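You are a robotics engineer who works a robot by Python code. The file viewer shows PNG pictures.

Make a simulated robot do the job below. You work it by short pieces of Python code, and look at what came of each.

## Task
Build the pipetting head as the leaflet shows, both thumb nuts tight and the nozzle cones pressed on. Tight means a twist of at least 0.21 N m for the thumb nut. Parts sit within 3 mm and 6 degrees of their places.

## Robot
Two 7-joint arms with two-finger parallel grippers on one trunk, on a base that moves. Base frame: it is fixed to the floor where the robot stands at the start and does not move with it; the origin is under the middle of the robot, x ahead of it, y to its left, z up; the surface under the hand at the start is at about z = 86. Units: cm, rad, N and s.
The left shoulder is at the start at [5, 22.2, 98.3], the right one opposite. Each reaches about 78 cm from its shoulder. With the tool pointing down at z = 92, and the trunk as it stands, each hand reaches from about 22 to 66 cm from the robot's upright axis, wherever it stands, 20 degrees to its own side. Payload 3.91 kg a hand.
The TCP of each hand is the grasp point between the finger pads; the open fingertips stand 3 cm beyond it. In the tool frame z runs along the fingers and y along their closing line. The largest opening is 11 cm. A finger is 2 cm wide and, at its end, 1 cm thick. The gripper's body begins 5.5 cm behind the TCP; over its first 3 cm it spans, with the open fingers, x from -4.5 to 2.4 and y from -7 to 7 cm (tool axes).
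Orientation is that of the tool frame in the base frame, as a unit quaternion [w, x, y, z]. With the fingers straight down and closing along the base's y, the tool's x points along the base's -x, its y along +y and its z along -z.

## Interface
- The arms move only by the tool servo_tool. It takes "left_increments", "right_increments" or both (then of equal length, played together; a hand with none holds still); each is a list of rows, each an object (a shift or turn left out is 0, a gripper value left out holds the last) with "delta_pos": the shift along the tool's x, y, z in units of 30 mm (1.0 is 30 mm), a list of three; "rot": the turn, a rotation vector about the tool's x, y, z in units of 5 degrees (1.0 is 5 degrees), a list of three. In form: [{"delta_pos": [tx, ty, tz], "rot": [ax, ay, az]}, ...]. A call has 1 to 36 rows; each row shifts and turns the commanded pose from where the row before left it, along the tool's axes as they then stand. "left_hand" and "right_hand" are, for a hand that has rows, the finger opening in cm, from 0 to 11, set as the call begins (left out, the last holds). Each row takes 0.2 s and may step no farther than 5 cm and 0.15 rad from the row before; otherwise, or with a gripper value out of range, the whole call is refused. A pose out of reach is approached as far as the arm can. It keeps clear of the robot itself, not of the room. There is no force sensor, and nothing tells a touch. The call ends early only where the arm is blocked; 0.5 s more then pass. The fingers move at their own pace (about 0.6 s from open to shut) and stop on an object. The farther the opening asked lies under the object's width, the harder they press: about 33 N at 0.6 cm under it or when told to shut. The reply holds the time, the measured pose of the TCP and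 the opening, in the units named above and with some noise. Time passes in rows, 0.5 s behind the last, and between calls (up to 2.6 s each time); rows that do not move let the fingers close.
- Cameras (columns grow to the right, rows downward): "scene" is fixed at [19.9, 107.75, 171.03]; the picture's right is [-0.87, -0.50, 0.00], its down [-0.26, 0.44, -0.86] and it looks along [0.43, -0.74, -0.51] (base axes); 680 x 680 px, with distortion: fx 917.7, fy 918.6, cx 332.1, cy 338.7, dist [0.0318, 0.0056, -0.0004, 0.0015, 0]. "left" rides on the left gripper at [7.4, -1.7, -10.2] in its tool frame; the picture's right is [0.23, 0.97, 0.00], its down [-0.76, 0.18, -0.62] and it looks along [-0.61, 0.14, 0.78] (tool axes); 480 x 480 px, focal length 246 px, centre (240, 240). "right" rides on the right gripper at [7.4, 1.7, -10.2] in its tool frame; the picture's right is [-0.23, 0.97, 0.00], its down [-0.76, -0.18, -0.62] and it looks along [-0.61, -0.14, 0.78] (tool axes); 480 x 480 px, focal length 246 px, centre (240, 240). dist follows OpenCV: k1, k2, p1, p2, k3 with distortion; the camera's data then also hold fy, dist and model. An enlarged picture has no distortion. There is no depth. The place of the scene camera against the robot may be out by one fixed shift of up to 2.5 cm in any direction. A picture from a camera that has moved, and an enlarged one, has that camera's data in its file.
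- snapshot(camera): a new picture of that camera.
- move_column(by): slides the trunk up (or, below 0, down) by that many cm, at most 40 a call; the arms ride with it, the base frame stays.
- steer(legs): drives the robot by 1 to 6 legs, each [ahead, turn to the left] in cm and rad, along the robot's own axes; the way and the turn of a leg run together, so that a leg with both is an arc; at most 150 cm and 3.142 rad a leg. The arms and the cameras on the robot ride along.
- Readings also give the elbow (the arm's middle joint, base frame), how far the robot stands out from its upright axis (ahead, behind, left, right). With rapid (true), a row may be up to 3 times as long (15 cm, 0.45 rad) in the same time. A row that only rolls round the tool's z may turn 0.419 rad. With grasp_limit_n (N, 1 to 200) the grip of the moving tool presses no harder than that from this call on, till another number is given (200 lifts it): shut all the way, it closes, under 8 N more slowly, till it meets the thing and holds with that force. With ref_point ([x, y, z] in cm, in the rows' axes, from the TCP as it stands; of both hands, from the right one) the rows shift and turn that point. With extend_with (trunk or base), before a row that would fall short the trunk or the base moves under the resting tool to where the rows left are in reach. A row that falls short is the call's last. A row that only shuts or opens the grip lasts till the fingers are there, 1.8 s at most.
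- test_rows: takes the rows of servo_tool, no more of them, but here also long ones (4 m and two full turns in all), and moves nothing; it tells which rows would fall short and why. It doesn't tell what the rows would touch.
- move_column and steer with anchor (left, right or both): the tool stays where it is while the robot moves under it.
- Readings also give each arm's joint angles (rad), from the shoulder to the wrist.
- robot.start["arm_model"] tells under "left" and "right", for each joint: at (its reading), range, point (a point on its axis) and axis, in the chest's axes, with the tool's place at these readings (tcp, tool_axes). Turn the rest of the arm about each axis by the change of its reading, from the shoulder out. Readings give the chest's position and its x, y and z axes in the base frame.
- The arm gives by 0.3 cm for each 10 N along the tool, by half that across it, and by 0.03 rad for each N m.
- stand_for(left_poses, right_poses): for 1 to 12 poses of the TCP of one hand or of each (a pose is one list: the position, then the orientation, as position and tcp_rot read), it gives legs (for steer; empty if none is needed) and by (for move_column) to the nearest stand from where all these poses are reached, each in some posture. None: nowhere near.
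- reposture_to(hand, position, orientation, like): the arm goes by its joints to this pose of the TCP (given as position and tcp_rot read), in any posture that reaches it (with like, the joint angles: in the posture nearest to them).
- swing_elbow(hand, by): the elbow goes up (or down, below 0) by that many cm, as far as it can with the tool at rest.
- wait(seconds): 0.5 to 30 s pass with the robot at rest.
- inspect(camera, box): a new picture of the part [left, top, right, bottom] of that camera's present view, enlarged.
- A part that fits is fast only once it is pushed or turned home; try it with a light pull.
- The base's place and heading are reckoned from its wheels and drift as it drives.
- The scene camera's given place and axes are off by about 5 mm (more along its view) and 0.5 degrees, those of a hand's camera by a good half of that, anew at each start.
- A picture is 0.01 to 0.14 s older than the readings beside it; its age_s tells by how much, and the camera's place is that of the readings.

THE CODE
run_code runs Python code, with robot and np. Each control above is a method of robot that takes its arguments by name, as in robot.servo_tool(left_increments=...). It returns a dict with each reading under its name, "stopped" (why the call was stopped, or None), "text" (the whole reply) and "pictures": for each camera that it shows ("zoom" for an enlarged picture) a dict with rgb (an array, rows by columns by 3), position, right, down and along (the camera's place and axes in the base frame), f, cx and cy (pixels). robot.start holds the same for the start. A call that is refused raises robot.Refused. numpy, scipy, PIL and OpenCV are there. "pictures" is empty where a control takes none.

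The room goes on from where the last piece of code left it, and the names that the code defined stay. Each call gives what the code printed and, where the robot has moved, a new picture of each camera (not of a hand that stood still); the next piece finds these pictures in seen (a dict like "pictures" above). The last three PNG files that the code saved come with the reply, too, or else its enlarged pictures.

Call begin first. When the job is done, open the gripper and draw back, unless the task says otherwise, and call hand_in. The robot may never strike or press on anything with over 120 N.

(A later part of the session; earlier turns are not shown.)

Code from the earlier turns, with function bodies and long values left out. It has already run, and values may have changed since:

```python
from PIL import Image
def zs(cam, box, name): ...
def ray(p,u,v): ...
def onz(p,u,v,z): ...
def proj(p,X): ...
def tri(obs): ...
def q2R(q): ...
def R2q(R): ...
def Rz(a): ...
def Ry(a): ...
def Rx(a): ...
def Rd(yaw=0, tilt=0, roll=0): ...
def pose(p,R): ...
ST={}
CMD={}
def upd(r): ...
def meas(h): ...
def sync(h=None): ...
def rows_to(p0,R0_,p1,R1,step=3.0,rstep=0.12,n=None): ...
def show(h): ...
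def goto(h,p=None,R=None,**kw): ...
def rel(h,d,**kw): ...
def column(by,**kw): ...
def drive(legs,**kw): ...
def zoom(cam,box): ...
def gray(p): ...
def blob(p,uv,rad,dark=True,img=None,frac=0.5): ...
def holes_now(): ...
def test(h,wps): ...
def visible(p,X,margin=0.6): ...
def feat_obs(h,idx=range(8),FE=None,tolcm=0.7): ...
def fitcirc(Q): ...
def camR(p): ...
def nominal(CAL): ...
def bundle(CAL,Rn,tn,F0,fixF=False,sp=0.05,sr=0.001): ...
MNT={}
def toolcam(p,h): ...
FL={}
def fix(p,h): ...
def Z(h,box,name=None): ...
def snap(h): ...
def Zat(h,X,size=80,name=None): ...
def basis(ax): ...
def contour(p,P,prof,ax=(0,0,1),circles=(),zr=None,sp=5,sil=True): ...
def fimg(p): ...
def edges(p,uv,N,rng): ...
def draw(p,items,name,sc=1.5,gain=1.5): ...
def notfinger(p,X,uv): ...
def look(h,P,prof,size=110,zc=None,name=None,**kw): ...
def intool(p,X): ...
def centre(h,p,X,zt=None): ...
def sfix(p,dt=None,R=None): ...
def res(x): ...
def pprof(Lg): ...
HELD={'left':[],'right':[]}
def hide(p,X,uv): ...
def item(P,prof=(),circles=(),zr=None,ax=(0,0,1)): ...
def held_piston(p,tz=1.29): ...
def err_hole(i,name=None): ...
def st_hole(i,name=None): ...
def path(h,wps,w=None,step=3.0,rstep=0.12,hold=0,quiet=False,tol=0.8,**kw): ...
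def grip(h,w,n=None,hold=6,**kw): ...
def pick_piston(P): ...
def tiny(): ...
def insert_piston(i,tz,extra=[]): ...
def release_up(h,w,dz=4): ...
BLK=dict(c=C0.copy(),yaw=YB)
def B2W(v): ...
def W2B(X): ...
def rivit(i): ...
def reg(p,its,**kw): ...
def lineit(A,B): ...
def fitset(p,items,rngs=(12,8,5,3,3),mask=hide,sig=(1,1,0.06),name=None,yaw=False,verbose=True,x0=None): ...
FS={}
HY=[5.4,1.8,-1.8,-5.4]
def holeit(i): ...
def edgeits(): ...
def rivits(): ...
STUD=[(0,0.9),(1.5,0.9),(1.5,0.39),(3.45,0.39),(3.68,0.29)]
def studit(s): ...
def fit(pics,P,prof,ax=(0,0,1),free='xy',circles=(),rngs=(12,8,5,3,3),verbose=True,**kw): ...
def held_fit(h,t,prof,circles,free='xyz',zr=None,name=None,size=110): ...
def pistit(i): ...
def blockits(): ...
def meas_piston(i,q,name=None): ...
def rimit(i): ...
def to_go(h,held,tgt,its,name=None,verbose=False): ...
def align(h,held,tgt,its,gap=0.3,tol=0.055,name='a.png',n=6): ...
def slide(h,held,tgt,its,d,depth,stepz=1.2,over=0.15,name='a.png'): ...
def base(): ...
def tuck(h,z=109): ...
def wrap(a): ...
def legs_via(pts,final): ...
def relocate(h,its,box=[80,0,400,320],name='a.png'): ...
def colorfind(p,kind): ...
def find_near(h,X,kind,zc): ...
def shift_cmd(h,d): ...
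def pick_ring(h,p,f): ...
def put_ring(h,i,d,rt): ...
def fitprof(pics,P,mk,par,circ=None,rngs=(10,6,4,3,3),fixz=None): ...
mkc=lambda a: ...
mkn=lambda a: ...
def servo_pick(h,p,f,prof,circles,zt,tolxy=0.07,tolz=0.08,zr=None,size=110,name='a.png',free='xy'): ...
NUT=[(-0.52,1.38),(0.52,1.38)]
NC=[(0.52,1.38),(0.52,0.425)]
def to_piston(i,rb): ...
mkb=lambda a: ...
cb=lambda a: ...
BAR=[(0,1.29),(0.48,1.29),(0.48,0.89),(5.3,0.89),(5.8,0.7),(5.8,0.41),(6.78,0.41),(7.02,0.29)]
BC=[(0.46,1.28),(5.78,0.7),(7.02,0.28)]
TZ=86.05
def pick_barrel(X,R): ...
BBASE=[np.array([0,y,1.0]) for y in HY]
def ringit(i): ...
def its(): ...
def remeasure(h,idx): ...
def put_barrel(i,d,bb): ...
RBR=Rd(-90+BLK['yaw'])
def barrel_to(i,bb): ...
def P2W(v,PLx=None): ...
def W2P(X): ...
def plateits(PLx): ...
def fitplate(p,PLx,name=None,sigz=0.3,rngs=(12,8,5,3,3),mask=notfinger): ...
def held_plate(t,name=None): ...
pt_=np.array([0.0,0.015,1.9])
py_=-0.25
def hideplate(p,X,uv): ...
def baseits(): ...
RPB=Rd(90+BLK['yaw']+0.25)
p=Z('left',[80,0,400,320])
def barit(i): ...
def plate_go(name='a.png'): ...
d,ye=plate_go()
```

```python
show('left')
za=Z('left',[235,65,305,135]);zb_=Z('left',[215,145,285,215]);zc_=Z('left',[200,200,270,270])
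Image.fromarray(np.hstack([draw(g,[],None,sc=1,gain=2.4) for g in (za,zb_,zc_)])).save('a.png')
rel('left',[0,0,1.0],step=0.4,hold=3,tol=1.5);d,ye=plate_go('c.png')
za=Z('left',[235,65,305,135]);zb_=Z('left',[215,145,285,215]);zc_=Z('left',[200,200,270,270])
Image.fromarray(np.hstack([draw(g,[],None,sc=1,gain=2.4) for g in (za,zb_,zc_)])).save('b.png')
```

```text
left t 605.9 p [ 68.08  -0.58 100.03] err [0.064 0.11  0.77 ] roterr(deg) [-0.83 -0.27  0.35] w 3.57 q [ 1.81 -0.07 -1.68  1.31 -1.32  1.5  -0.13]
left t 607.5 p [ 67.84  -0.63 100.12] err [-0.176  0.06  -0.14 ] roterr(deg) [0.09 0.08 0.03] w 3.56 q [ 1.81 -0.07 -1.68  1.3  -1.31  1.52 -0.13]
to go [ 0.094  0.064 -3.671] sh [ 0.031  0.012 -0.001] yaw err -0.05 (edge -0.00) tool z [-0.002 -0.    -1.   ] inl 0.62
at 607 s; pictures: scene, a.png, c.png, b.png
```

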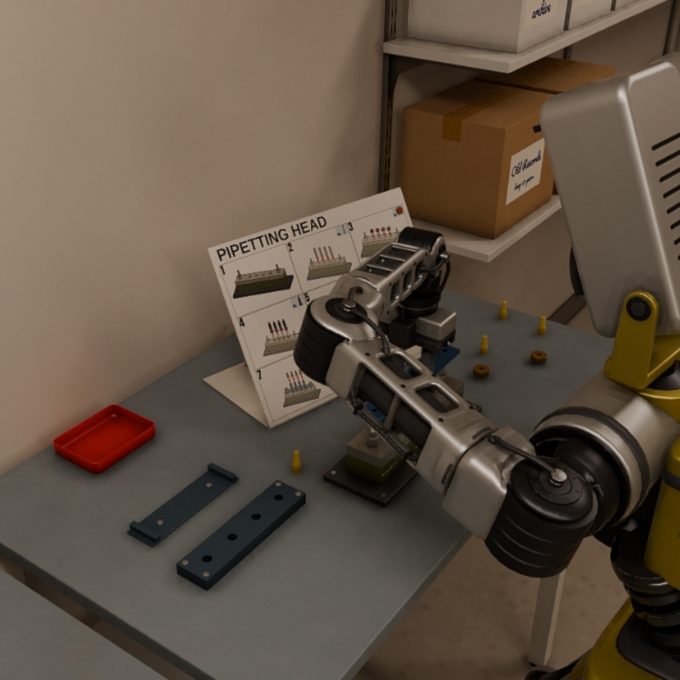

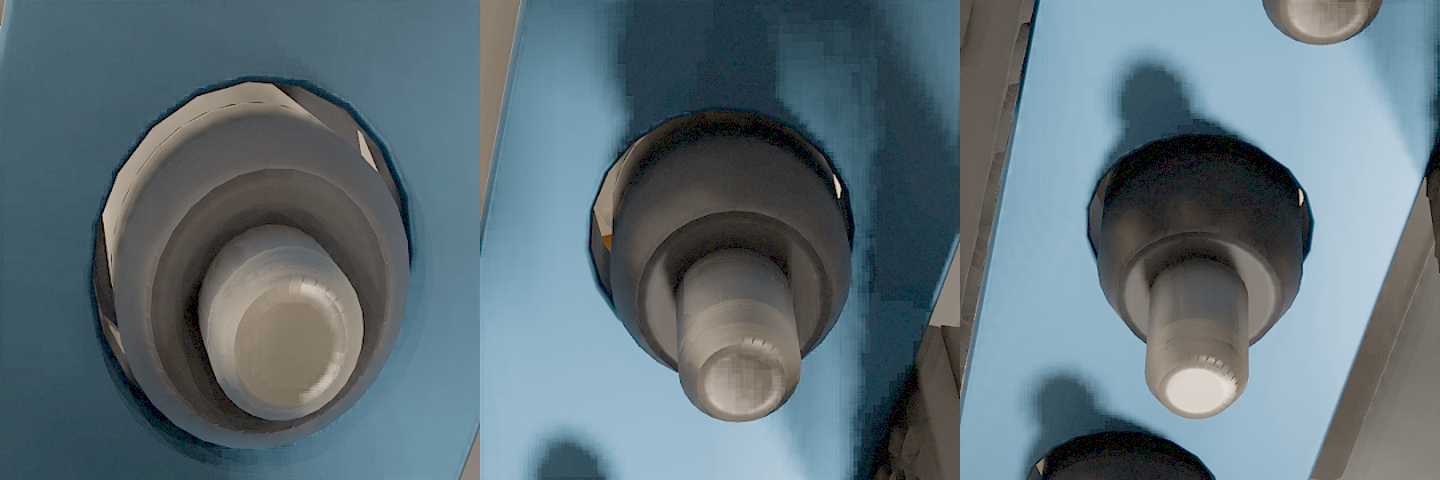

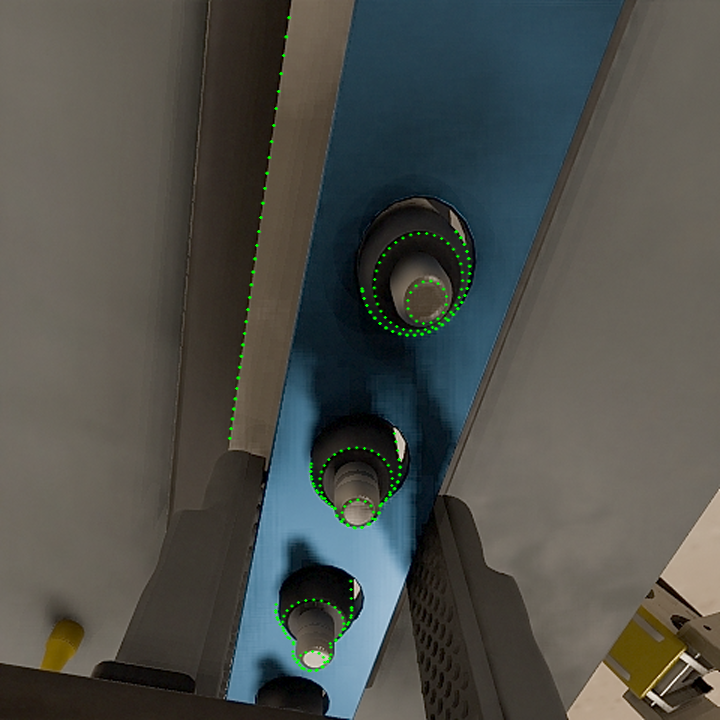

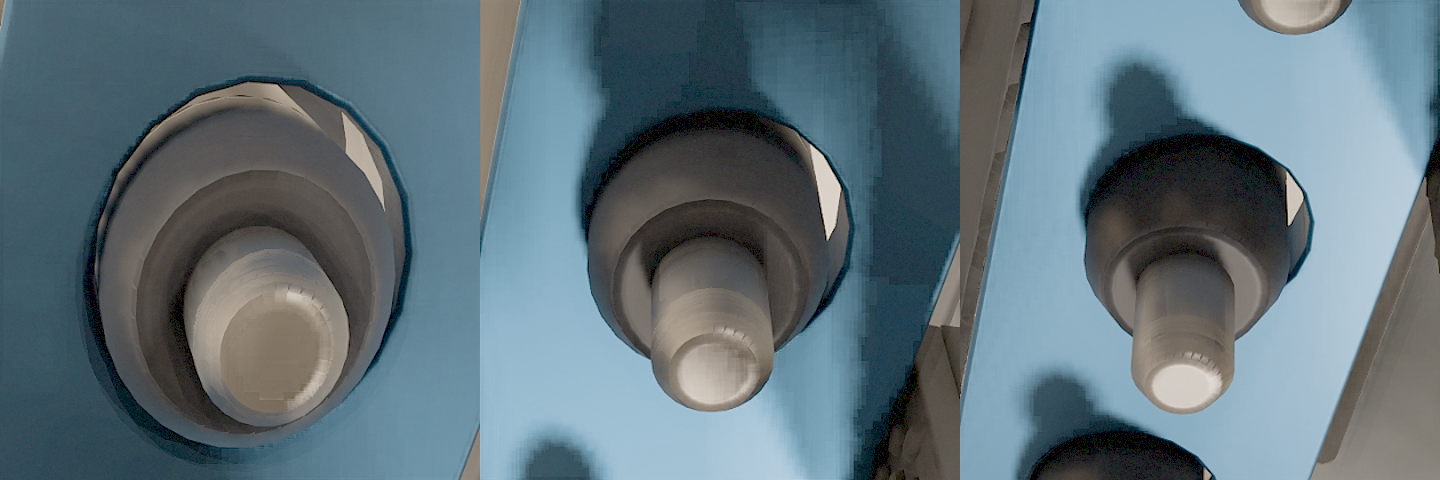

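```python
def spiral(h,c,a0,a1,dz=0,turns=2,n=8,hold=3,tol=1.5):
    N=turns*n;wps=[]
    for k in range(1,N+1):
        a=a0+(a1-a0)*k/N;th=2*np.pi*k/n
        wps.append((np.array(c)+[a*np.cos(th),a*np.sin(th),dz*k/N],None))
    wps.append((np.array(c)+[0,0,dz],None))
    return path(h,wps,hold=hold,tol=tol)
def nozzles():
    p=Z('left',[170,50,330,290][:2]+[170+240,50+240]);out=[]
    ty=np.degrees(np.arctan2(-p['Rt'][1,0],-p['Rt'][0,0]))-90
    pl=dict(c=p['pt']+p['Rt']@pt_,yaw=ty-0.33)
    for i in (1,2,3):
        P0=P2W([0,HY[i],0],pl);P0[2]=BLK['c'][2]+1.0
        f=fit(p,P0,BAR,circles=BC,free='xy',zr=(5.7,7.1),rngs=(6,4,3),verbose=False);out.append(f[0][:2]-P0[:2])
    print('barrels 2..4 rel. to holes',np.array(out).round(3).tolist());return np.array(out)
rel('left',[d[0],d[1],0.3],hold=3)
spiral('left',CMD['left'][0],0.2,0.04,turns=3)
d,ye=plate_go('c.png');o=nozzles()
```

```text
left t 608.3 p [ 68.13  -0.44 100.22] err [ 0.019  0.186 -0.34 ] roterr(deg) [-0.08  0.09  0.03] w 3.56 q [ 1.81 -0.07 -1.67  1.3  -1.31  1.52 -0.14]
left t 614.2 p [ 68.1   -0.45 100.21] err [-0.011  0.176 -0.35 ] roterr(deg) [0.09 0.08 0.03] w 3.56 q [ 1.81 -0.07 -1.67  1.3  -1.31  1.52 -0.13]
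to go [-0.086 -0.065 -3.8  ] sh [-0.002  0.072  0.02 ] yaw err -0.09 (edge -0.06) tool z [ 0.     0.001 -1.   ] inl 0.49
barrels 2..4 rel. to holes [[-0.065, -0.025], [-0.061, -0.016], [-0.046, 0.026]]
at 614 s; pictures: scene, c.png
```

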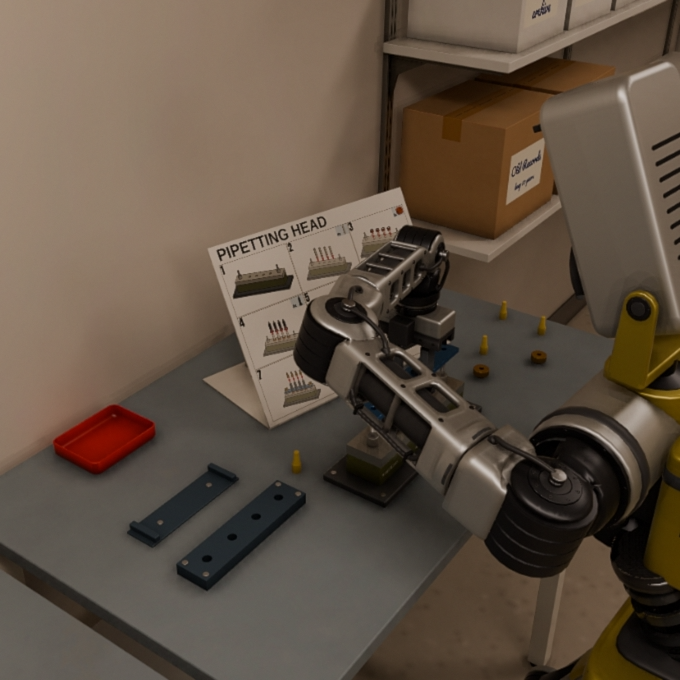

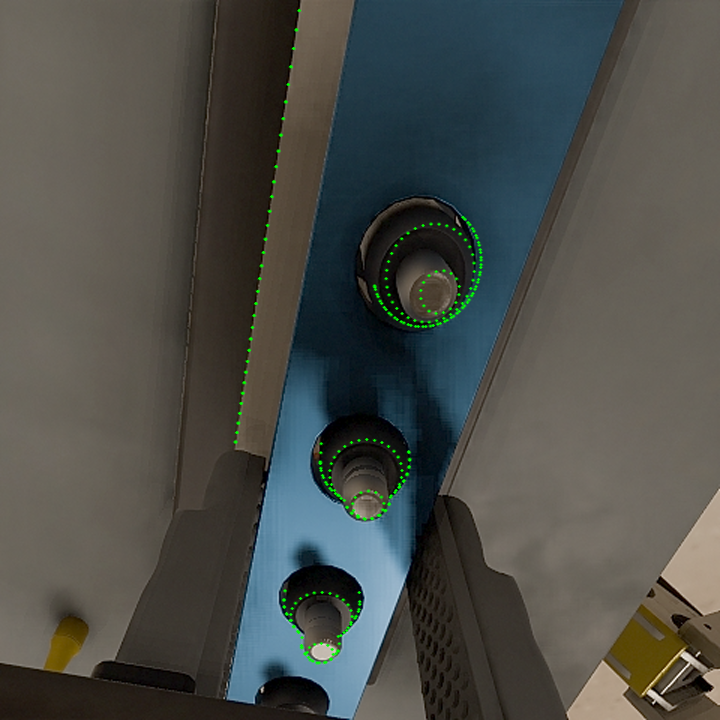

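```python
rel('left',[-0.075,-0.03,0],hold=3);o=nozzles()
if np.linalg.norm(o.mean(0))>0.04:
    rel('left',[o.mean(0)[0],o.mean(0)[1],0],hold=3);o=nozzles()
rel('left',[0,0,-0.5],step=0.25,hold=3,tol=1.2);d,ye=plate_go('c.png');o=nozzles()
```

```text
left t 615.1 p [ 68.02  -0.53 100.27] err [-0.016  0.126 -0.29 ] roterr(deg) [0.   0.   0.03] w 3.56 q [ 1.81 -0.07 -1.67  1.3  -1.31  1.52 -0.13]
barrels 2..4 rel. to holes [[0.068, -0.049], [0.067, -0.039], [0.037, -0.011]]
left t 616.0 p [ 67.91  -0.66 100.34] err [-0.183  0.029 -0.22 ] roterr(deg) [0.   0.   0.03] w 3.56 q [ 1.81 -0.08 -1.67  1.3  -1.31  1.52 -0.13]
barrels 2..4 rel. to holes [[-0.002, 0.089], [0.0, 0.084], [-0.039, 0.08]]
left t 617.1 p [68.   -0.58 99.77] err [-0.093  0.109 -0.29 ] roterr(deg) [0.   0.   0.03] w 3.56 q [ 1.8  -0.08 -1.68  1.3  -1.31  1.52 -0.13]
to go [-0.045  0.107 -3.422] sh [ 0.011  0.105 -0.073] yaw err -0.04 (edge -0.04) tool z [-0.002 -0.001 -1.   ] inl 0.55
barrels 2..4 rel. to holes [[-0.033, 0.027], [-0.027, 0.039], [-0.048, 0.072]]
at 617 s; pictures: scene, left, c.png
```

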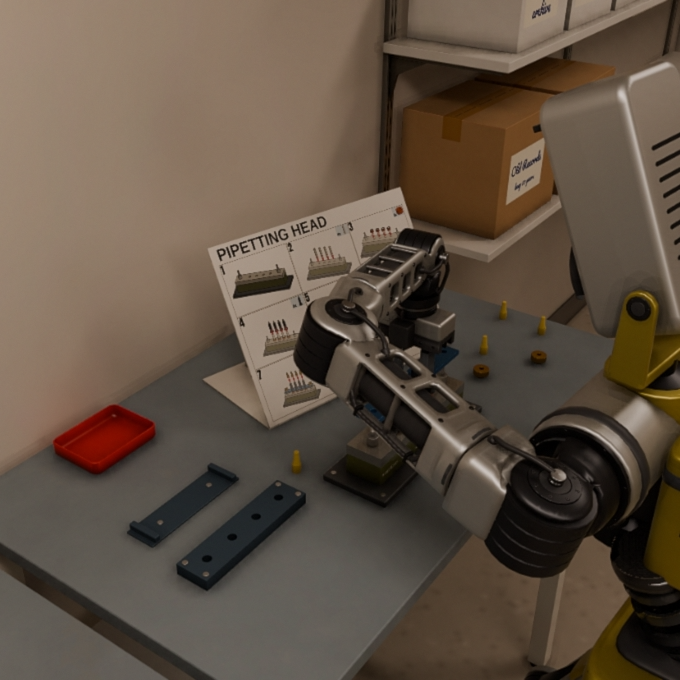

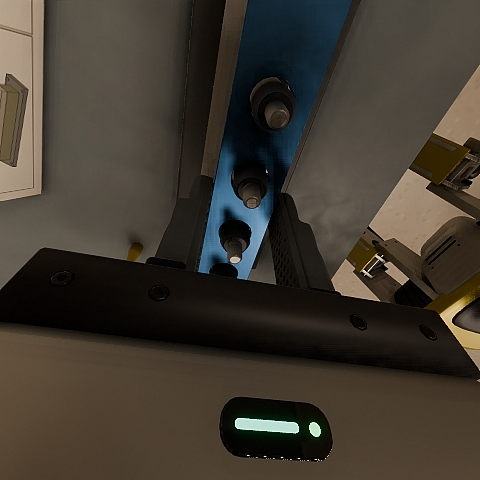

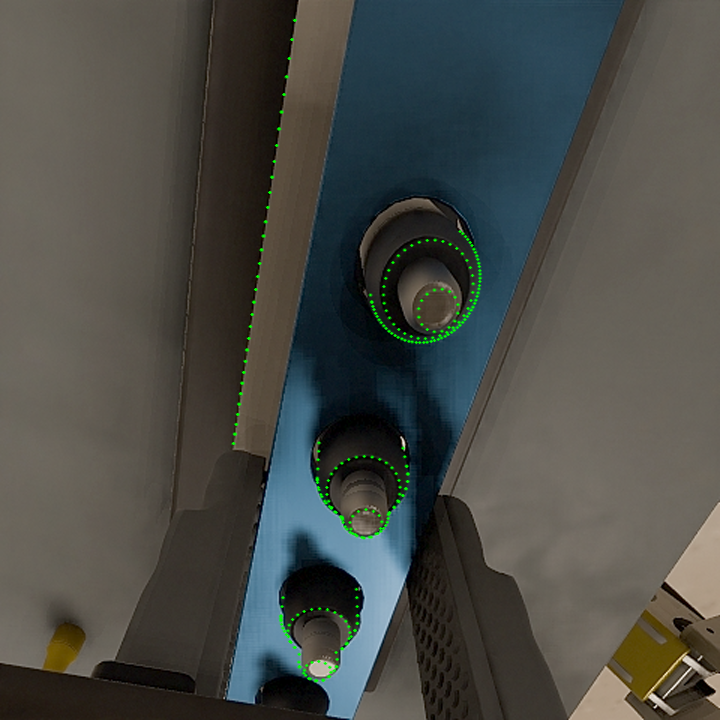

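```python
def pstep(dz,gain=0.7):
    global d
    z0=d[2]
    rel('left',[gain*d[0],gain*d[1],-dz],step=0.25,hold=3,tol=1.2)
    d,ye=plate_go('c.png')
    p_,R_=meas('left');tilt=np.degrees(np.arccos(-R_[2,2]))
    return (p_[2]-CMD['left'][0][2])<0.05 and tilt<0.45
for dz in (0.45,0.45):
    ok=pstep(dz);print(ok)
    if not ok: break
Z('scene',[350,340,470,460],'b.png');
```

```text
left t 618.2 p [67.96 -0.61 99.34] err [-0.101  0.004 -0.27 ] roterr(deg) [0.   0.   0.03] w 3.56 q [ 1.8  -0.07 -1.68  1.31 -1.32  1.51 -0.13]
to go [ 0.008  0.021 -2.954] sh [ 0.019  0.067 -0.084] yaw err -0.17 (edge -0.04) tool z [-0.002 -0.001 -1.   ] inl 0.62
True
left t 619.3 p [68.08 -0.41 99.01] err [ 0.013  0.19  -0.15 ] roterr(deg) [0.09 0.08 0.03] w 3.56 q [ 1.79 -0.07 -1.69  1.31 -1.32  1.5  -0.13]
to go [-0.041 -0.06  -2.583] sh [ 0.059  0.083 -0.063] yaw err -0.14 (edge -0.03) tool z [-0.    -0.002 -1.   ] inl 0.64
True
at 619 s; pictures: scene, left, c.png, b.png
```

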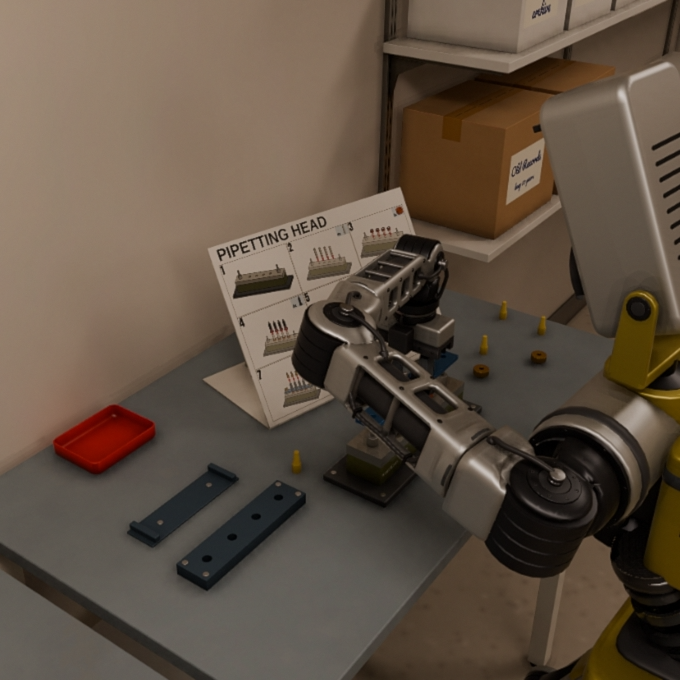

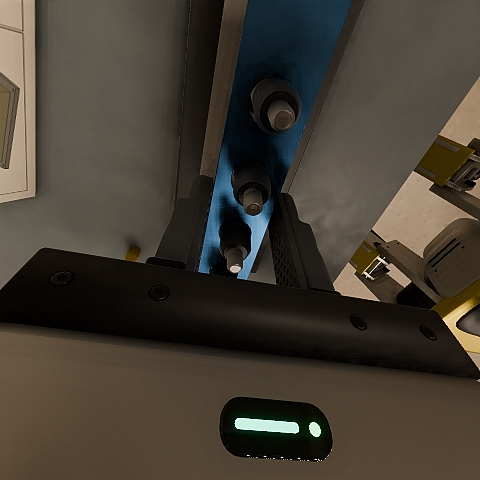

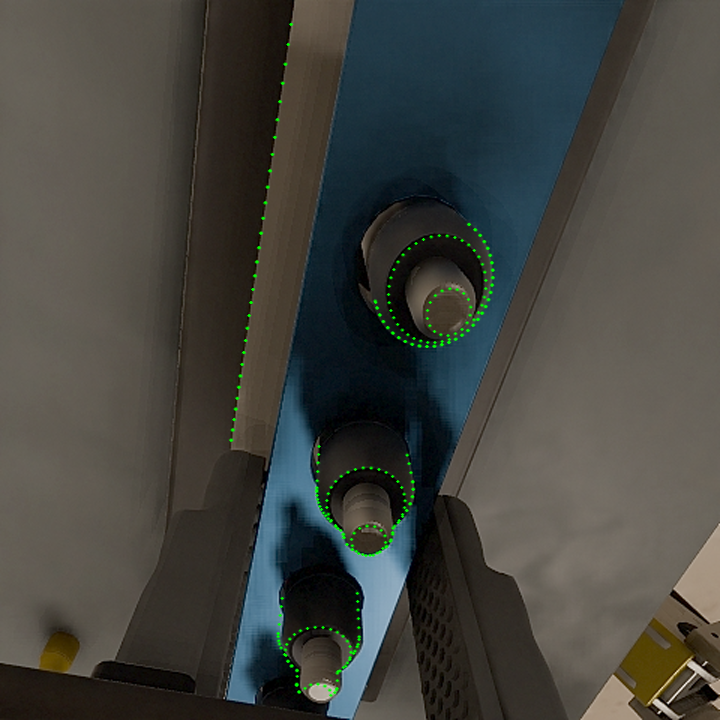

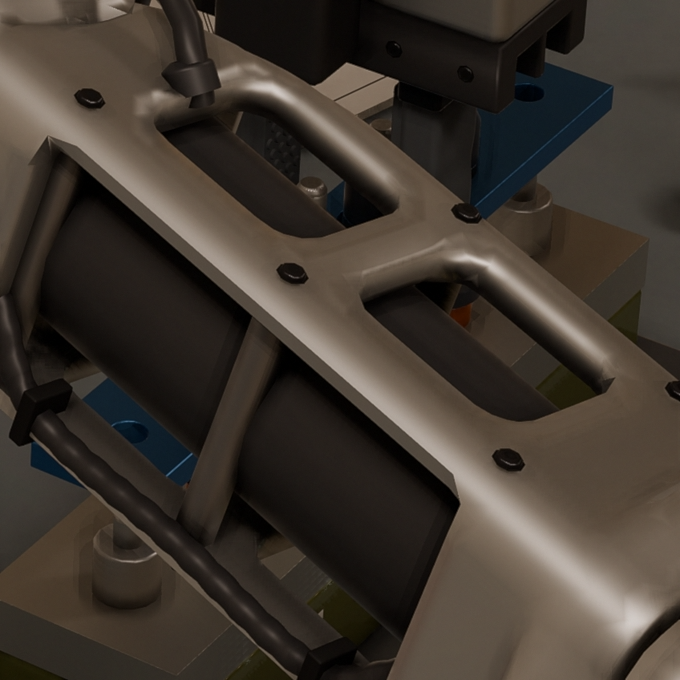

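```python
for dz in (0.35,0.35,0.4,0.5,0.5):
    ok=pstep(dz);print(ok)
    if not ok: break
print(held_plate(pt_))
Z('scene',[350,340,470,460],'b.png');
```

```text
left t 620.4 p [68.   -0.61 98.53] err [-0.038  0.032 -0.28 ] roterr(deg) [0.   0.   0.03] w 3.56 q [ 1.8  -0.08 -1.71  1.31 -1.31  1.48 -0.13]
to go [-0.022  0.024 -2.261] sh [ 0.061  0.078 -0.165] yaw err -0.11 (edge -0.02) tool z [ 0. -0. -1.] inl 0.62
True
left t 621.5 p [67.88 -0.52 98.27] err [-0.143  0.105 -0.19 ] roterr(deg) [0.09 0.08 0.03] w 3.56 q [ 1.79 -0.08 -1.72  1.31 -1.31  1.48 -0.13]
to go [ 0.043  0.07  -1.887] sh [ 0.024  0.107 -0.082] yaw err -0.08 (edge -0.02) tool z [-0.001 -0.001 -1.   ] inl 0.61
True
left t 622.6 p [67.98 -0.6  97.91] err [-0.073 -0.024 -0.15 ] roterr(deg) [0.   0.   0.03] w 3.56 q [ 1.79 -0.07 -1.72  1.32 -1.32  1.47 -0.13]
to go [ 0.062 -0.009 -1.518] sh [ 0.068  0.081 -0.017] yaw err -0.13 (edge -0.03) tool z [-0.001  0.001 -1.   ] inl 0.62
True
left t 623.9 p [67.99 -0.59 97.3 ] err [-0.106 -0.008 -0.26 ] roterr(deg) [0.   0.   0.03] w 3.56 q [ 1.78 -0.07 -1.73  1.32 -1.33  1.46 -0.12]
to go [ 0.02  -0.016 -0.945] sh [ 0.01   0.063 -0.046] yaw err -0.06 (edge -0.01) tool z [-0.001 -0.001 -1.   ] inl 0.68
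True
left t 625.2 p [68.01 -0.33 96.72] err [-0.1    0.264 -0.34 ] roterr(deg) [0.   0.   0.03] w 3.56 q [ 1.77 -0.07 -1.74  1.32 -1.33  1.45 -0.12]
to go [-0.012 -0.099 -0.347] sh [0.056 0.11  0.007] yaw err -0.14 (edge -0.05) tool z [-0.001 -0.001 -1.   ] inl 0.67
True
set shift [-0.031 -0.018 -0.049] yaw -0.14 n 183 inl 0.57 med 0.81
(array([0.022, 0.044, 1.949]), np.float64(-0.14204355406018188))
at 625 s; pictures: scene, left, c.png, b.png
```

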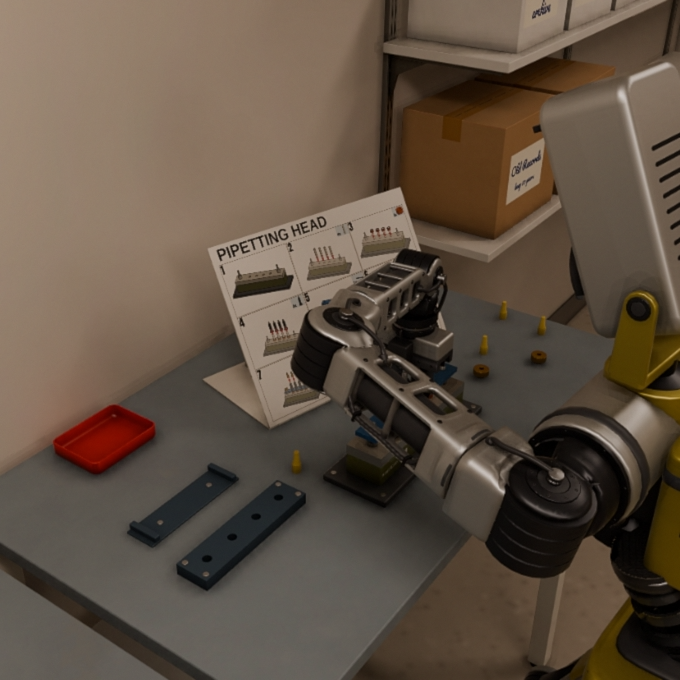

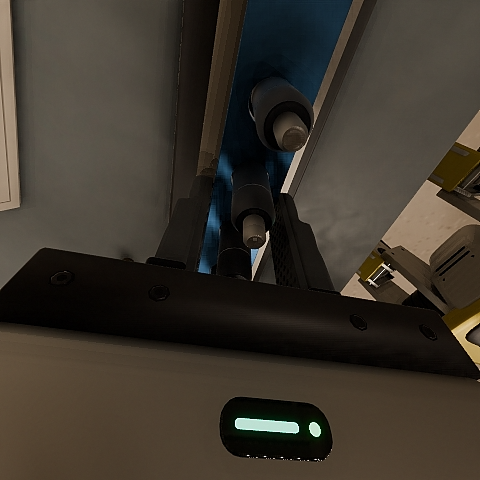

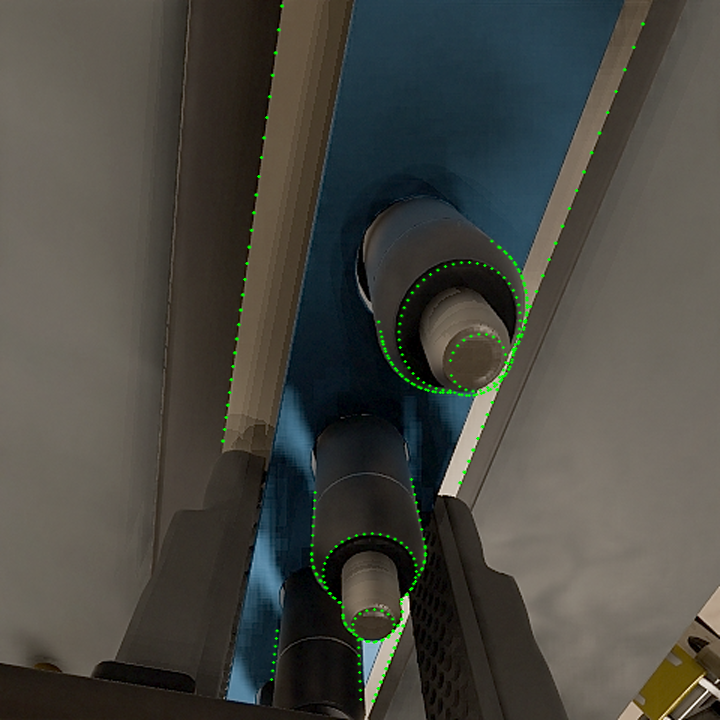

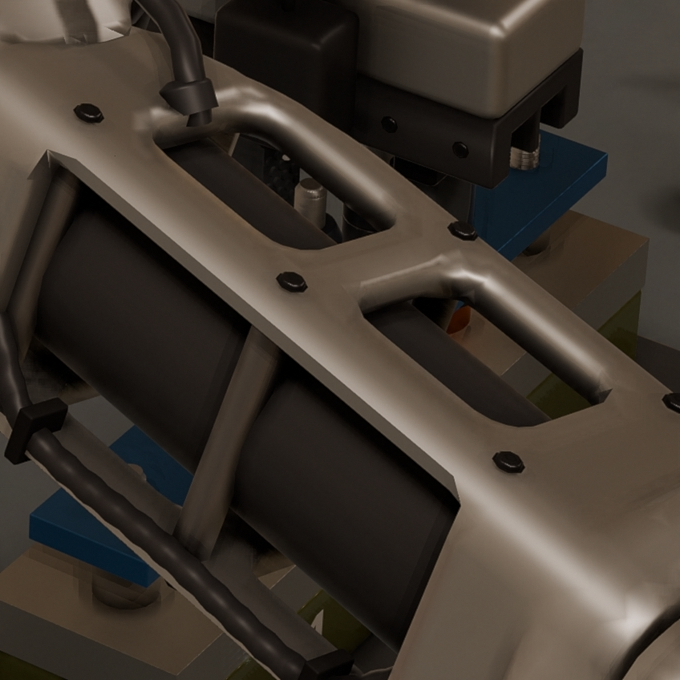

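```python
pstep(0.4);pstep(0.2)
grip('left',6,200,hold=3,tol=1.2)
rel('left',[0,0,9],step=2)
path('left',[([62,14,106],Rd(20,10)),([58,6,102],Rd(-8,28))],w=11,hold=3)
p=Z('left',[0,0,480,480]);q=reg(p,edgeits()+rivits(),sig=(1,1,0.1),verbose=True)
za=Zat('left',B2W([0,7.5,3]),150);zb_=Zat('left',B2W([0,-5,3]),150)
Image.fromarray(np.hstack([draw(g,[],None,sc=1.4,gain=1.8) for g in (zb_,za)])).save('a.png')
```

```text
left t 626.3 p [68.04 -0.53 96.47] err [-0.061  0.133 -0.19 ] roterr(deg) [0.   0.   0.03] w 3.56 q [ 1.76 -0.08 -1.74  1.32 -1.34  1.44 -0.12]
to go [ 0.019  0.058 -0.003] sh [ 0.088  0.085 -0.023] yaw err -0.07 (edge -0.03) tool z [-0.001 -0.002 -1.   ] inl 0.65
left t 627.2 p [68.03 -0.5  96.46] err [-0.085  0.122 -0.   ] roterr(deg) [0.   0.   0.03] w 3.56 q [ 1.76 -0.08 -1.74  1.32 -1.34  1.44 -0.12]
to go [0.026 0.03  0.007] sh [ 0.09   0.09  -0.027] yaw err -0.08 (edge -0.05) tool z [ 0.    -0.001 -1.   ] inl 0.65
left t 628.4 p [68.01 -0.55 96.2 ] err [-0.105  0.072 -0.26 ] roterr(deg) [0.   0.   0.03] w 5.95 q [ 1.76 -0.08 -1.74  1.32 -1.34  1.44 -0.12]
left t 630.0 p [ 68.13  -0.38 105.31] err [ 0.015  0.242 -0.15 ] roterr(deg) [0.   0.   0.03] w 5.95 q [ 1.9  -0.07 -1.62  1.25 -1.24  1.6  -0.16]
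left t 633.6 p [ 58.08   6.18 101.7 ] err [ 0.08  0.18 -0.3 ] roterr(deg) [-0.07 -0.07  0.66] w 10.97 q [ 1.96 -0.   -1.63  2.08 -1.66  1.6  -0.99]
set shift [-0.021  0.192 -0.056] yaw -0.00 n 227 inl 0.74 med 0.20
at 634 s; pictures: scene, left, c.png, a.png
```

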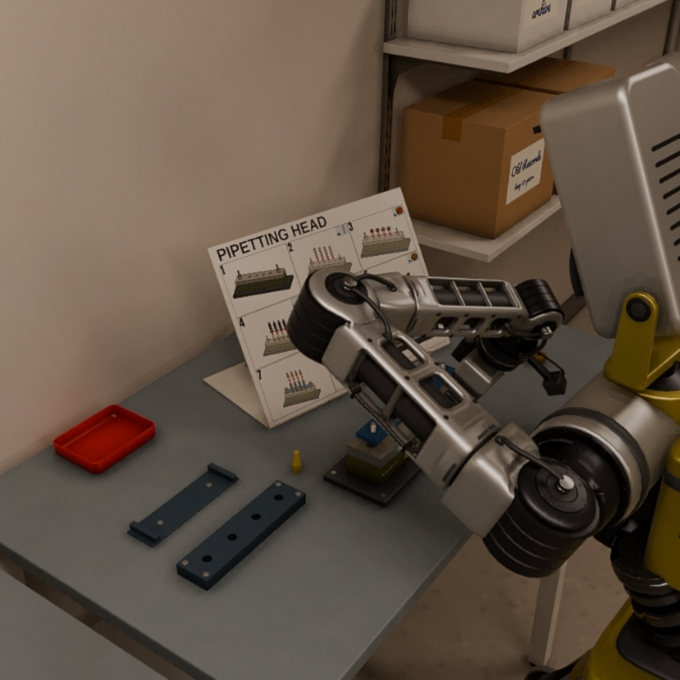

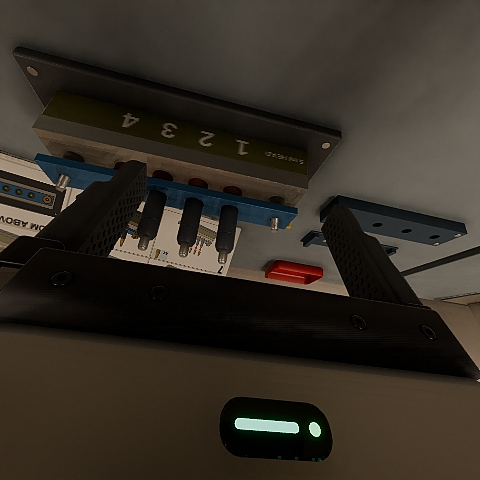

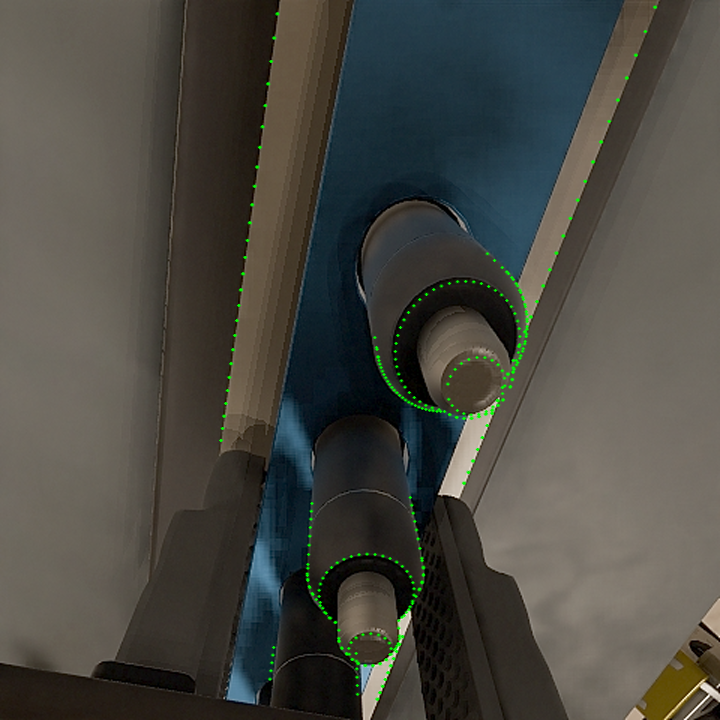

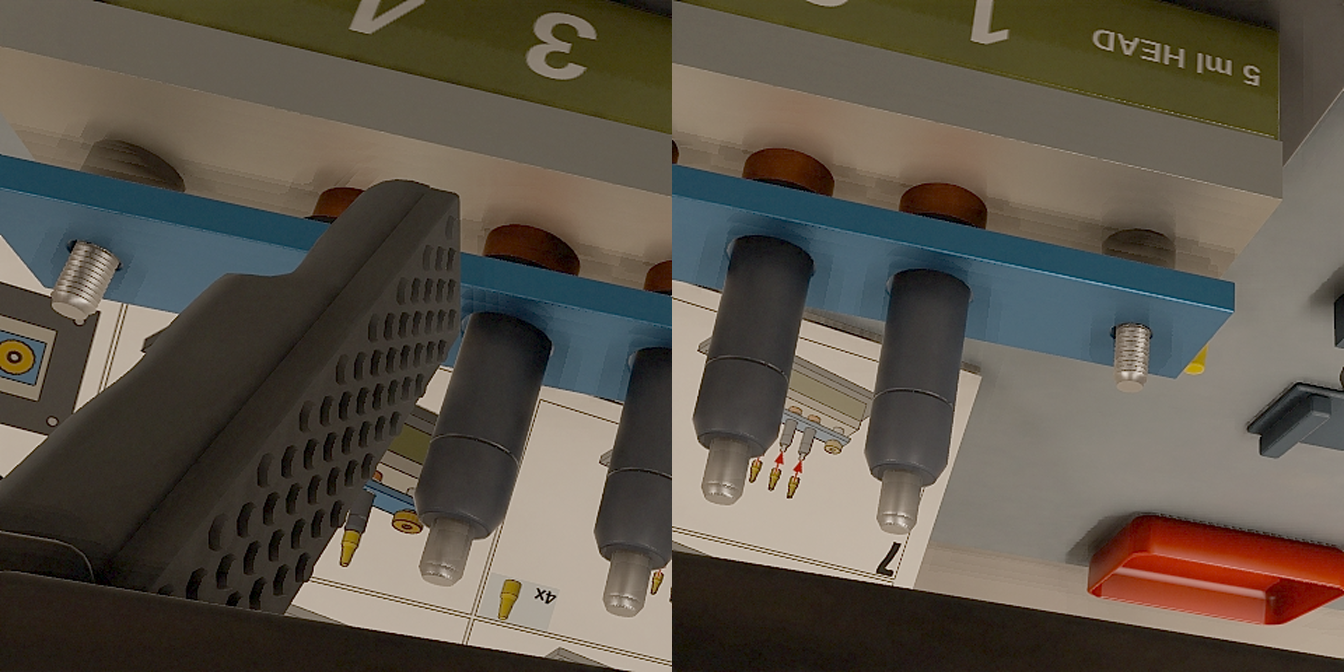

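```python
q=toolcam(FL[0][0],'left')
def onx(q,u,v,x=1.0):
    o,d=ray(q,u,v);return o+d*(x-o[0])/d[0]
for uv in [(240,160),(150,160),(126,261),(100,263),(85,350),(57,478),(296,176),(370,195),(388,305),(435,329),(455,430),(472,478)]: print(uv,onx(q,*uv).round(2))
path('left',[([58,12,108],Rd(10,10)),([62,36,107],Rd(20)),([58,58,106],Rd(40))],quiet=True)
path('right',[([58,-30,104],Rd(-60))],w=5.5,hold=3)
s=snap('right');Image.fromarray(draw(s,[],None,sc=2,gain=1.6)[:620]).save('a.png')
print([(onz(s,*uv,TZ+1.5).round(2),n) for uv,n in colorfind(s,'yellow')])
```

```text
(240, 160) [ 1.   -0.33  2.97]
(150, 160) [ 1.   -1.39  2.46]
(126, 261) [ 1.   -1.49  0.16]
(100, 263) [ 1.   -1.74  0.02]
(85, 350) [ 1.   -1.72 -1.48]
(57, 478) [ 1.   -1.75 -3.21]
(296, 176) [1.   0.36 2.86]
(370, 195) [1.   1.27 2.78]
(388, 305) [1.   1.26 0.33]
(435, 329) [1.   1.73 0.04]
(455, 430) [ 1.    1.7  -1.63]
(472, 478) [ 1.    1.76 -2.28]
right t 640.3 p [ 57.93 -29.81 103.78] err [-0.07  0.19 -0.22] roterr(deg) [0.16 0.04 0.16] w 5.55 q [ 1.4   1.36 -1.07  1.83 -1.52  1.9  -1.84]
[(array([ 66.94, -32.16,  87.55]), np.int64(92)), (array([ 79.57, -30.75,  87.55]), np.int64(5)), (array([ 78.94, -31.24,  87.55]), np.int64(5)), (array([ 59.64, -44.55,  87.55]), np.int64(142)), (array([ 67.55, -46.1 ,  87.55]), np.int64(76))]
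at 640 s; pictures: scene, right, left, a.png
```

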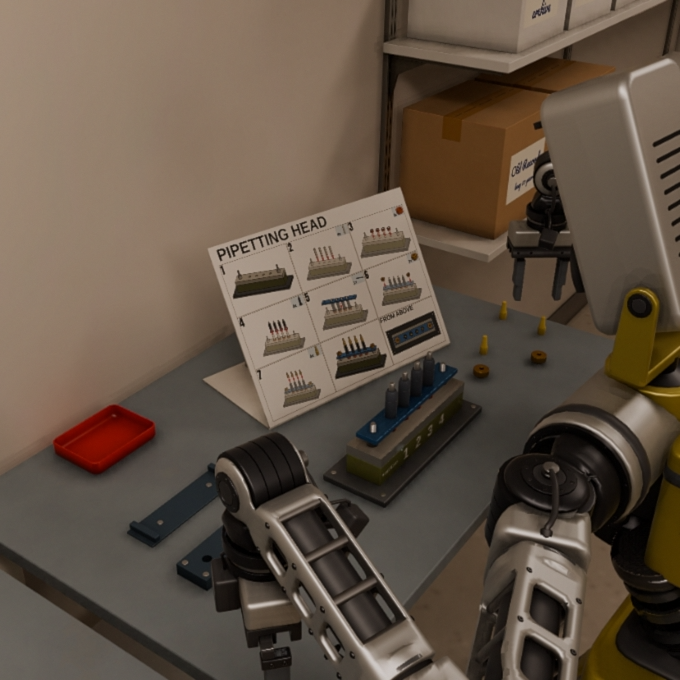

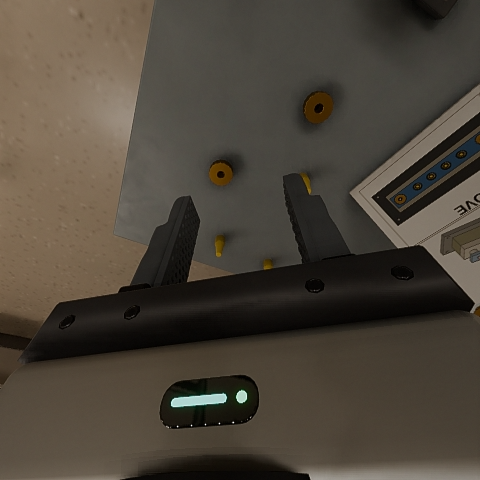

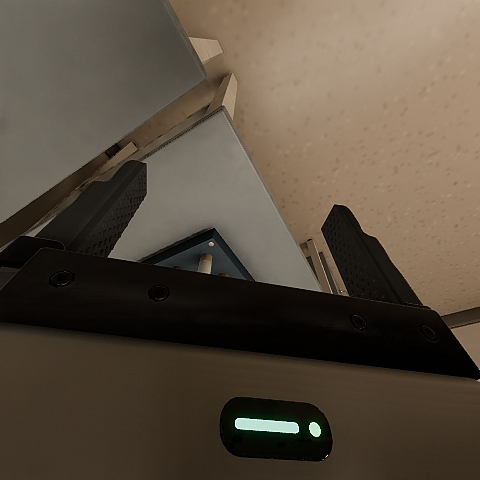

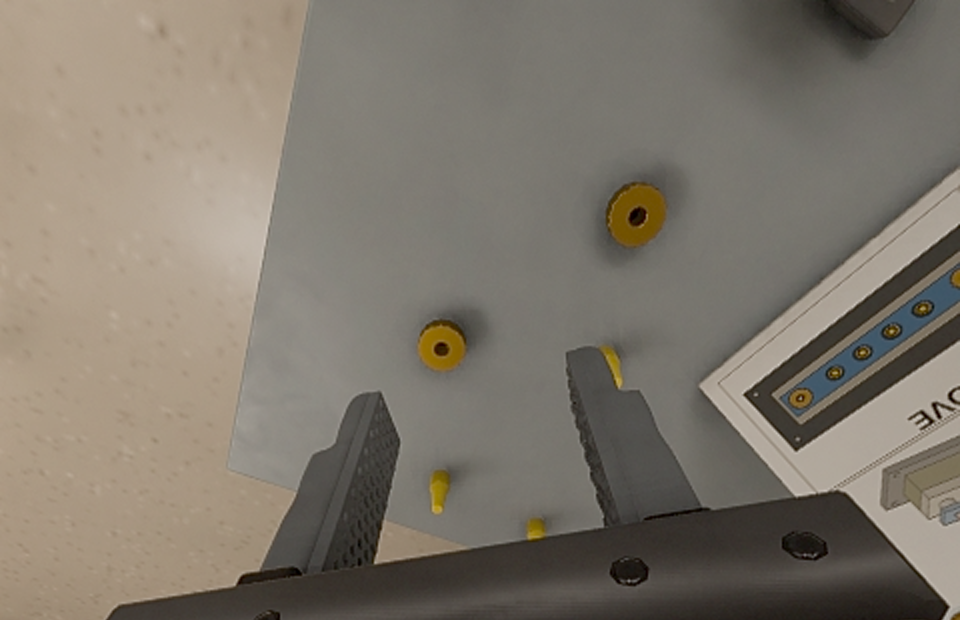

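```python
NX=[onz(s,319,108,TZ+1.5),onz(s,221,174,TZ+1.5)];print(NX)
def boxhit(o,d,lo,hi,tmax=0.995):
    with np.errstate(divide='ignore',invalid='ignore'):
        t0=(np.array(lo)-o)/d;t1=(np.array(hi)-o)/d
    tn=np.minimum(t0,t1).max(1);tf=np.maximum(t0,t1).min(1);return (tn<tf)&(tn<tmax)&(tf>0)
def cylhit(o,d,c,r,z0,z1,tmax=0.985):
    t=np.linspace(0.3,tmax,90)[None,:,None];Q=o+d[:,None,:]*t
    return ((np.hypot(Q[...,0]-c[0],Q[...,1]-c[1])<r)&(Q[...,2]>z0)&(Q[...,2]<z1)).any(1)
NUTON={1:None,-1:None};CONEON=[False]*4
def hideall(p,X,uv):
    ok=hide(p,X,uv) if p['h']!='scene' else np.ones(len(X),bool)
    o=W2B(p['position']);d=W2B(X)-o
    ok&=~boxhit(o,d,(-1.9,-12.1,1.45),(1.9,12.1,2.22),0.99)
    ok&=~boxhit(o,d,(-3.05,-12.55,-5),(3.05,12.55,-0.2),0.98)
    for k,y in enumerate(HY):
        ok&=~cylhit(o,d,(0,y),0.8,2.3,6.3,0.96)
        if CONEON[k]: ok&=~cylhit(o,d,(0,y),0.6,6.3,10.3,0.95)
    for s_,z in NUTON.items():
        if z is not None: ok&=~cylhit(o,d,(0,s_*10.2),1.45,z+0.4,z+1.55,0.99)
    return ok
PLB=dict(c=np.array([0,0,2.3]),yaw=0.)
def plateedges():
    pl=dict(c=B2W(PLB['c']),yaw=BLK['yaw']+PLB['yaw']);c=[P2W([a*1.79,b*12.0,0],pl) for a,b in((1,1),(1,-1),(-1,-1),(-1,1))]
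    return [lineit(c[k],c[(k+1)%4]) for k in range(4)]
def studtop(s_): return item(B2W([0,s_*10.2,0]),STUD,[(3.68,0.29)],zr=(2.5,3.7))
goto('right',B2W([0,-2,107.5-92.2]),RBR,w=11,hold=3)
p=Z('right',[80,0,400,320]);x=fitset(p,edgeits()+rivits()+[studtop(1),studtop(-1)],mask=hideall,yaw=True,name='c.png')
q=reg(p,edgeits()+rivits()+[studtop(1),studtop(-1)],mask=hideall)
x=fitset(q,plateedges(),mask=hideall,yaw=True,sig=(1,1,0.05),name='b.png',rngs=(6,4,3,3))
```

```text
[array([ 64.596, -24.858,  87.55 ]), array([ 57.186, -34.249,  87.55 ])]
right t 643.0 p [ 67.65  -2.3  107.43] err [-0.055  0.27  -0.076] roterr(deg) [-0.16  0.01 -0.05] w 11.0 q [ 1.83  0.59 -1.47  1.76 -1.31  1.77 -0.44]
set shift [0.141 0.135 0.   ] yaw 0.23 n 186 inl 0.97 med 0.05
set shift [0.147 0.143 0.004] yaw 0.00 n 187 inl 0.98 med 0.29
set shift [ 0.003 -0.017 -0.027] yaw 0.30 n 145 inl 1.00 med 0.17
at 643 s; pictures: scene, right, c.png, b.png
```

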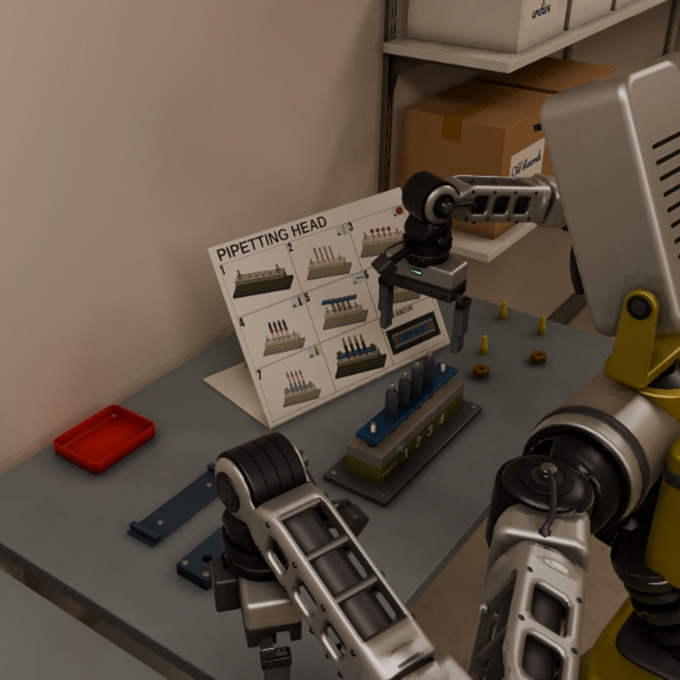

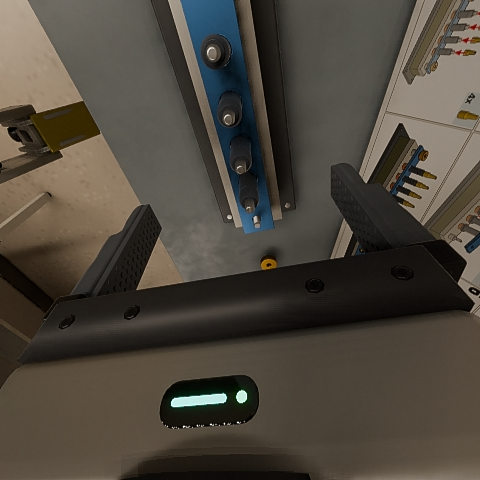

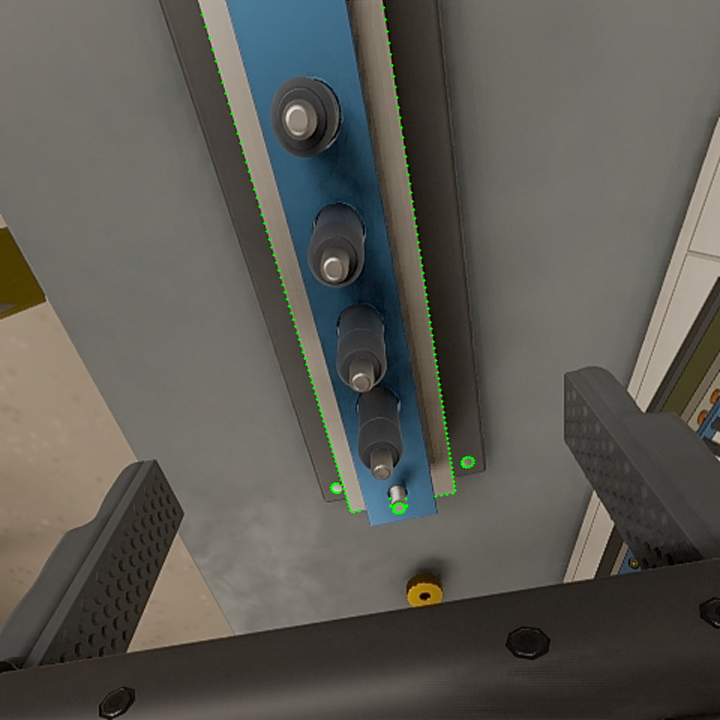

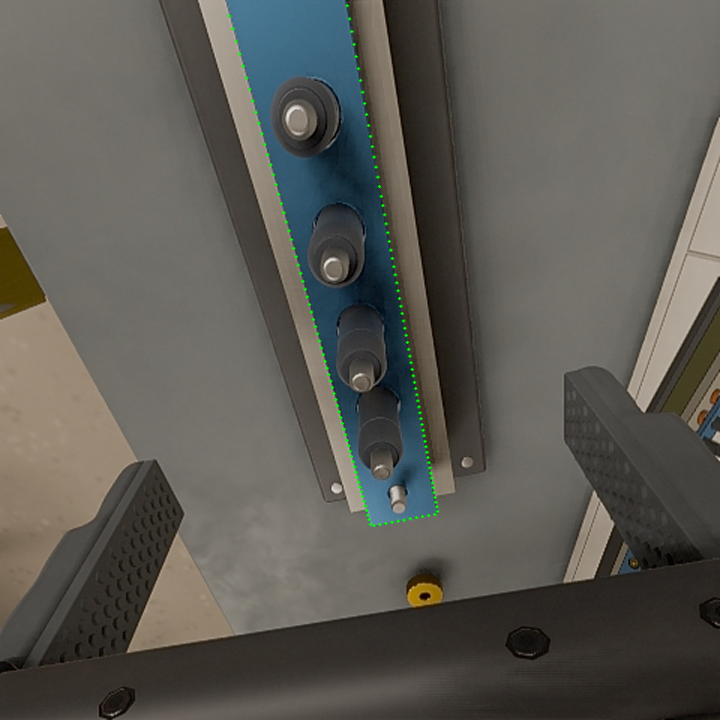

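```python
BLK['c']=BLK['c']+[0.14,0.14,0];BLK['yaw']+=0.23;PLB=dict(c=np.array([0,-0.017,2.28]),yaw=0.07)
def pick_nut(X,R):
    X=np.array([X[0],X[1],TZ+0.98])
    path('right',[([X[0],X[1],106],R),(X+[0,0,5.2],R)],w=4.8,hold=4,grasp_limit_n=200)
    p,f=look('right',X,NUT,circles=NC,name='a.png',free='xyz',rngs=(20,16,12,8,5,3,3));print(intool(p,f[0]))
    p,f,t=servo_pick('right',p,f,NUT,NC,2.42,tolz=0.12,tolxy=0.05,free='xyz')
    grip('right',0,18);assert 2.4<ST['right_grip_width']<3
    rel('right',[0,0,3],step=1.2,hold=2,quiet=True)
    n1,_=held_fit('right',t,NUT,NC,'xyz',name='b.png');n2,_=held_fit('right',t,NUT,NC,'xy');print(n1,n2)
    n=(n1+n2)/2;HELD['right']=[((-1.43,-1.43,n[2]-0.55),(1.43,1.43,n[2]+0.55)),((-0.95,-0.95,n[2]),(0.95,0.95,n[2]+1.0))]
    return n
nt=pick_nut(NX[0],Rd(0))
```

```text
right t 647.9 p [ 64.54 -24.86  92.2 ] err [-0.056 -0.002 -0.03 ] roterr(deg) [ 0.    0.   -0.11] w 4.79 q [ 1.45  1.16 -1.5   1.76 -1.62  1.54 -2.75]
fit [ 64.535 -24.969  86.874] tilt deg [0. 0.] dr 0.000 n 265 inl 0.77 med 0.68
[-0.021 -0.069  5.354]
in tool [-0.191 -0.008  2.558]
in tool [ 0.059 -0.02   2.454]
in tool [ 0.042 -0.012  2.466]
right t 653.8 p [ 64.59 -24.88  89.36] err [-0.14   0.069 -0.089] roterr(deg) [ 0.    0.   -0.11] w 2.7 q [ 1.4   1.15 -1.52  1.74 -1.66  1.48 -2.76]
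fit [ 64.639 -25.041  89.917] tilt deg [-0.03 -0.03] dr 0.000 n 237 inl 0.56 med 0.90
fit [ 64.605 -25.033  89.97 ] tilt deg [-0.03 -0.03] dr 0.000 n 238 inl 0.60 med 0.81
[ 0.001 -0.     2.519] [0.035 0.009 2.466]
at 655 s; pictures: scene, right, a.png, b.png
```

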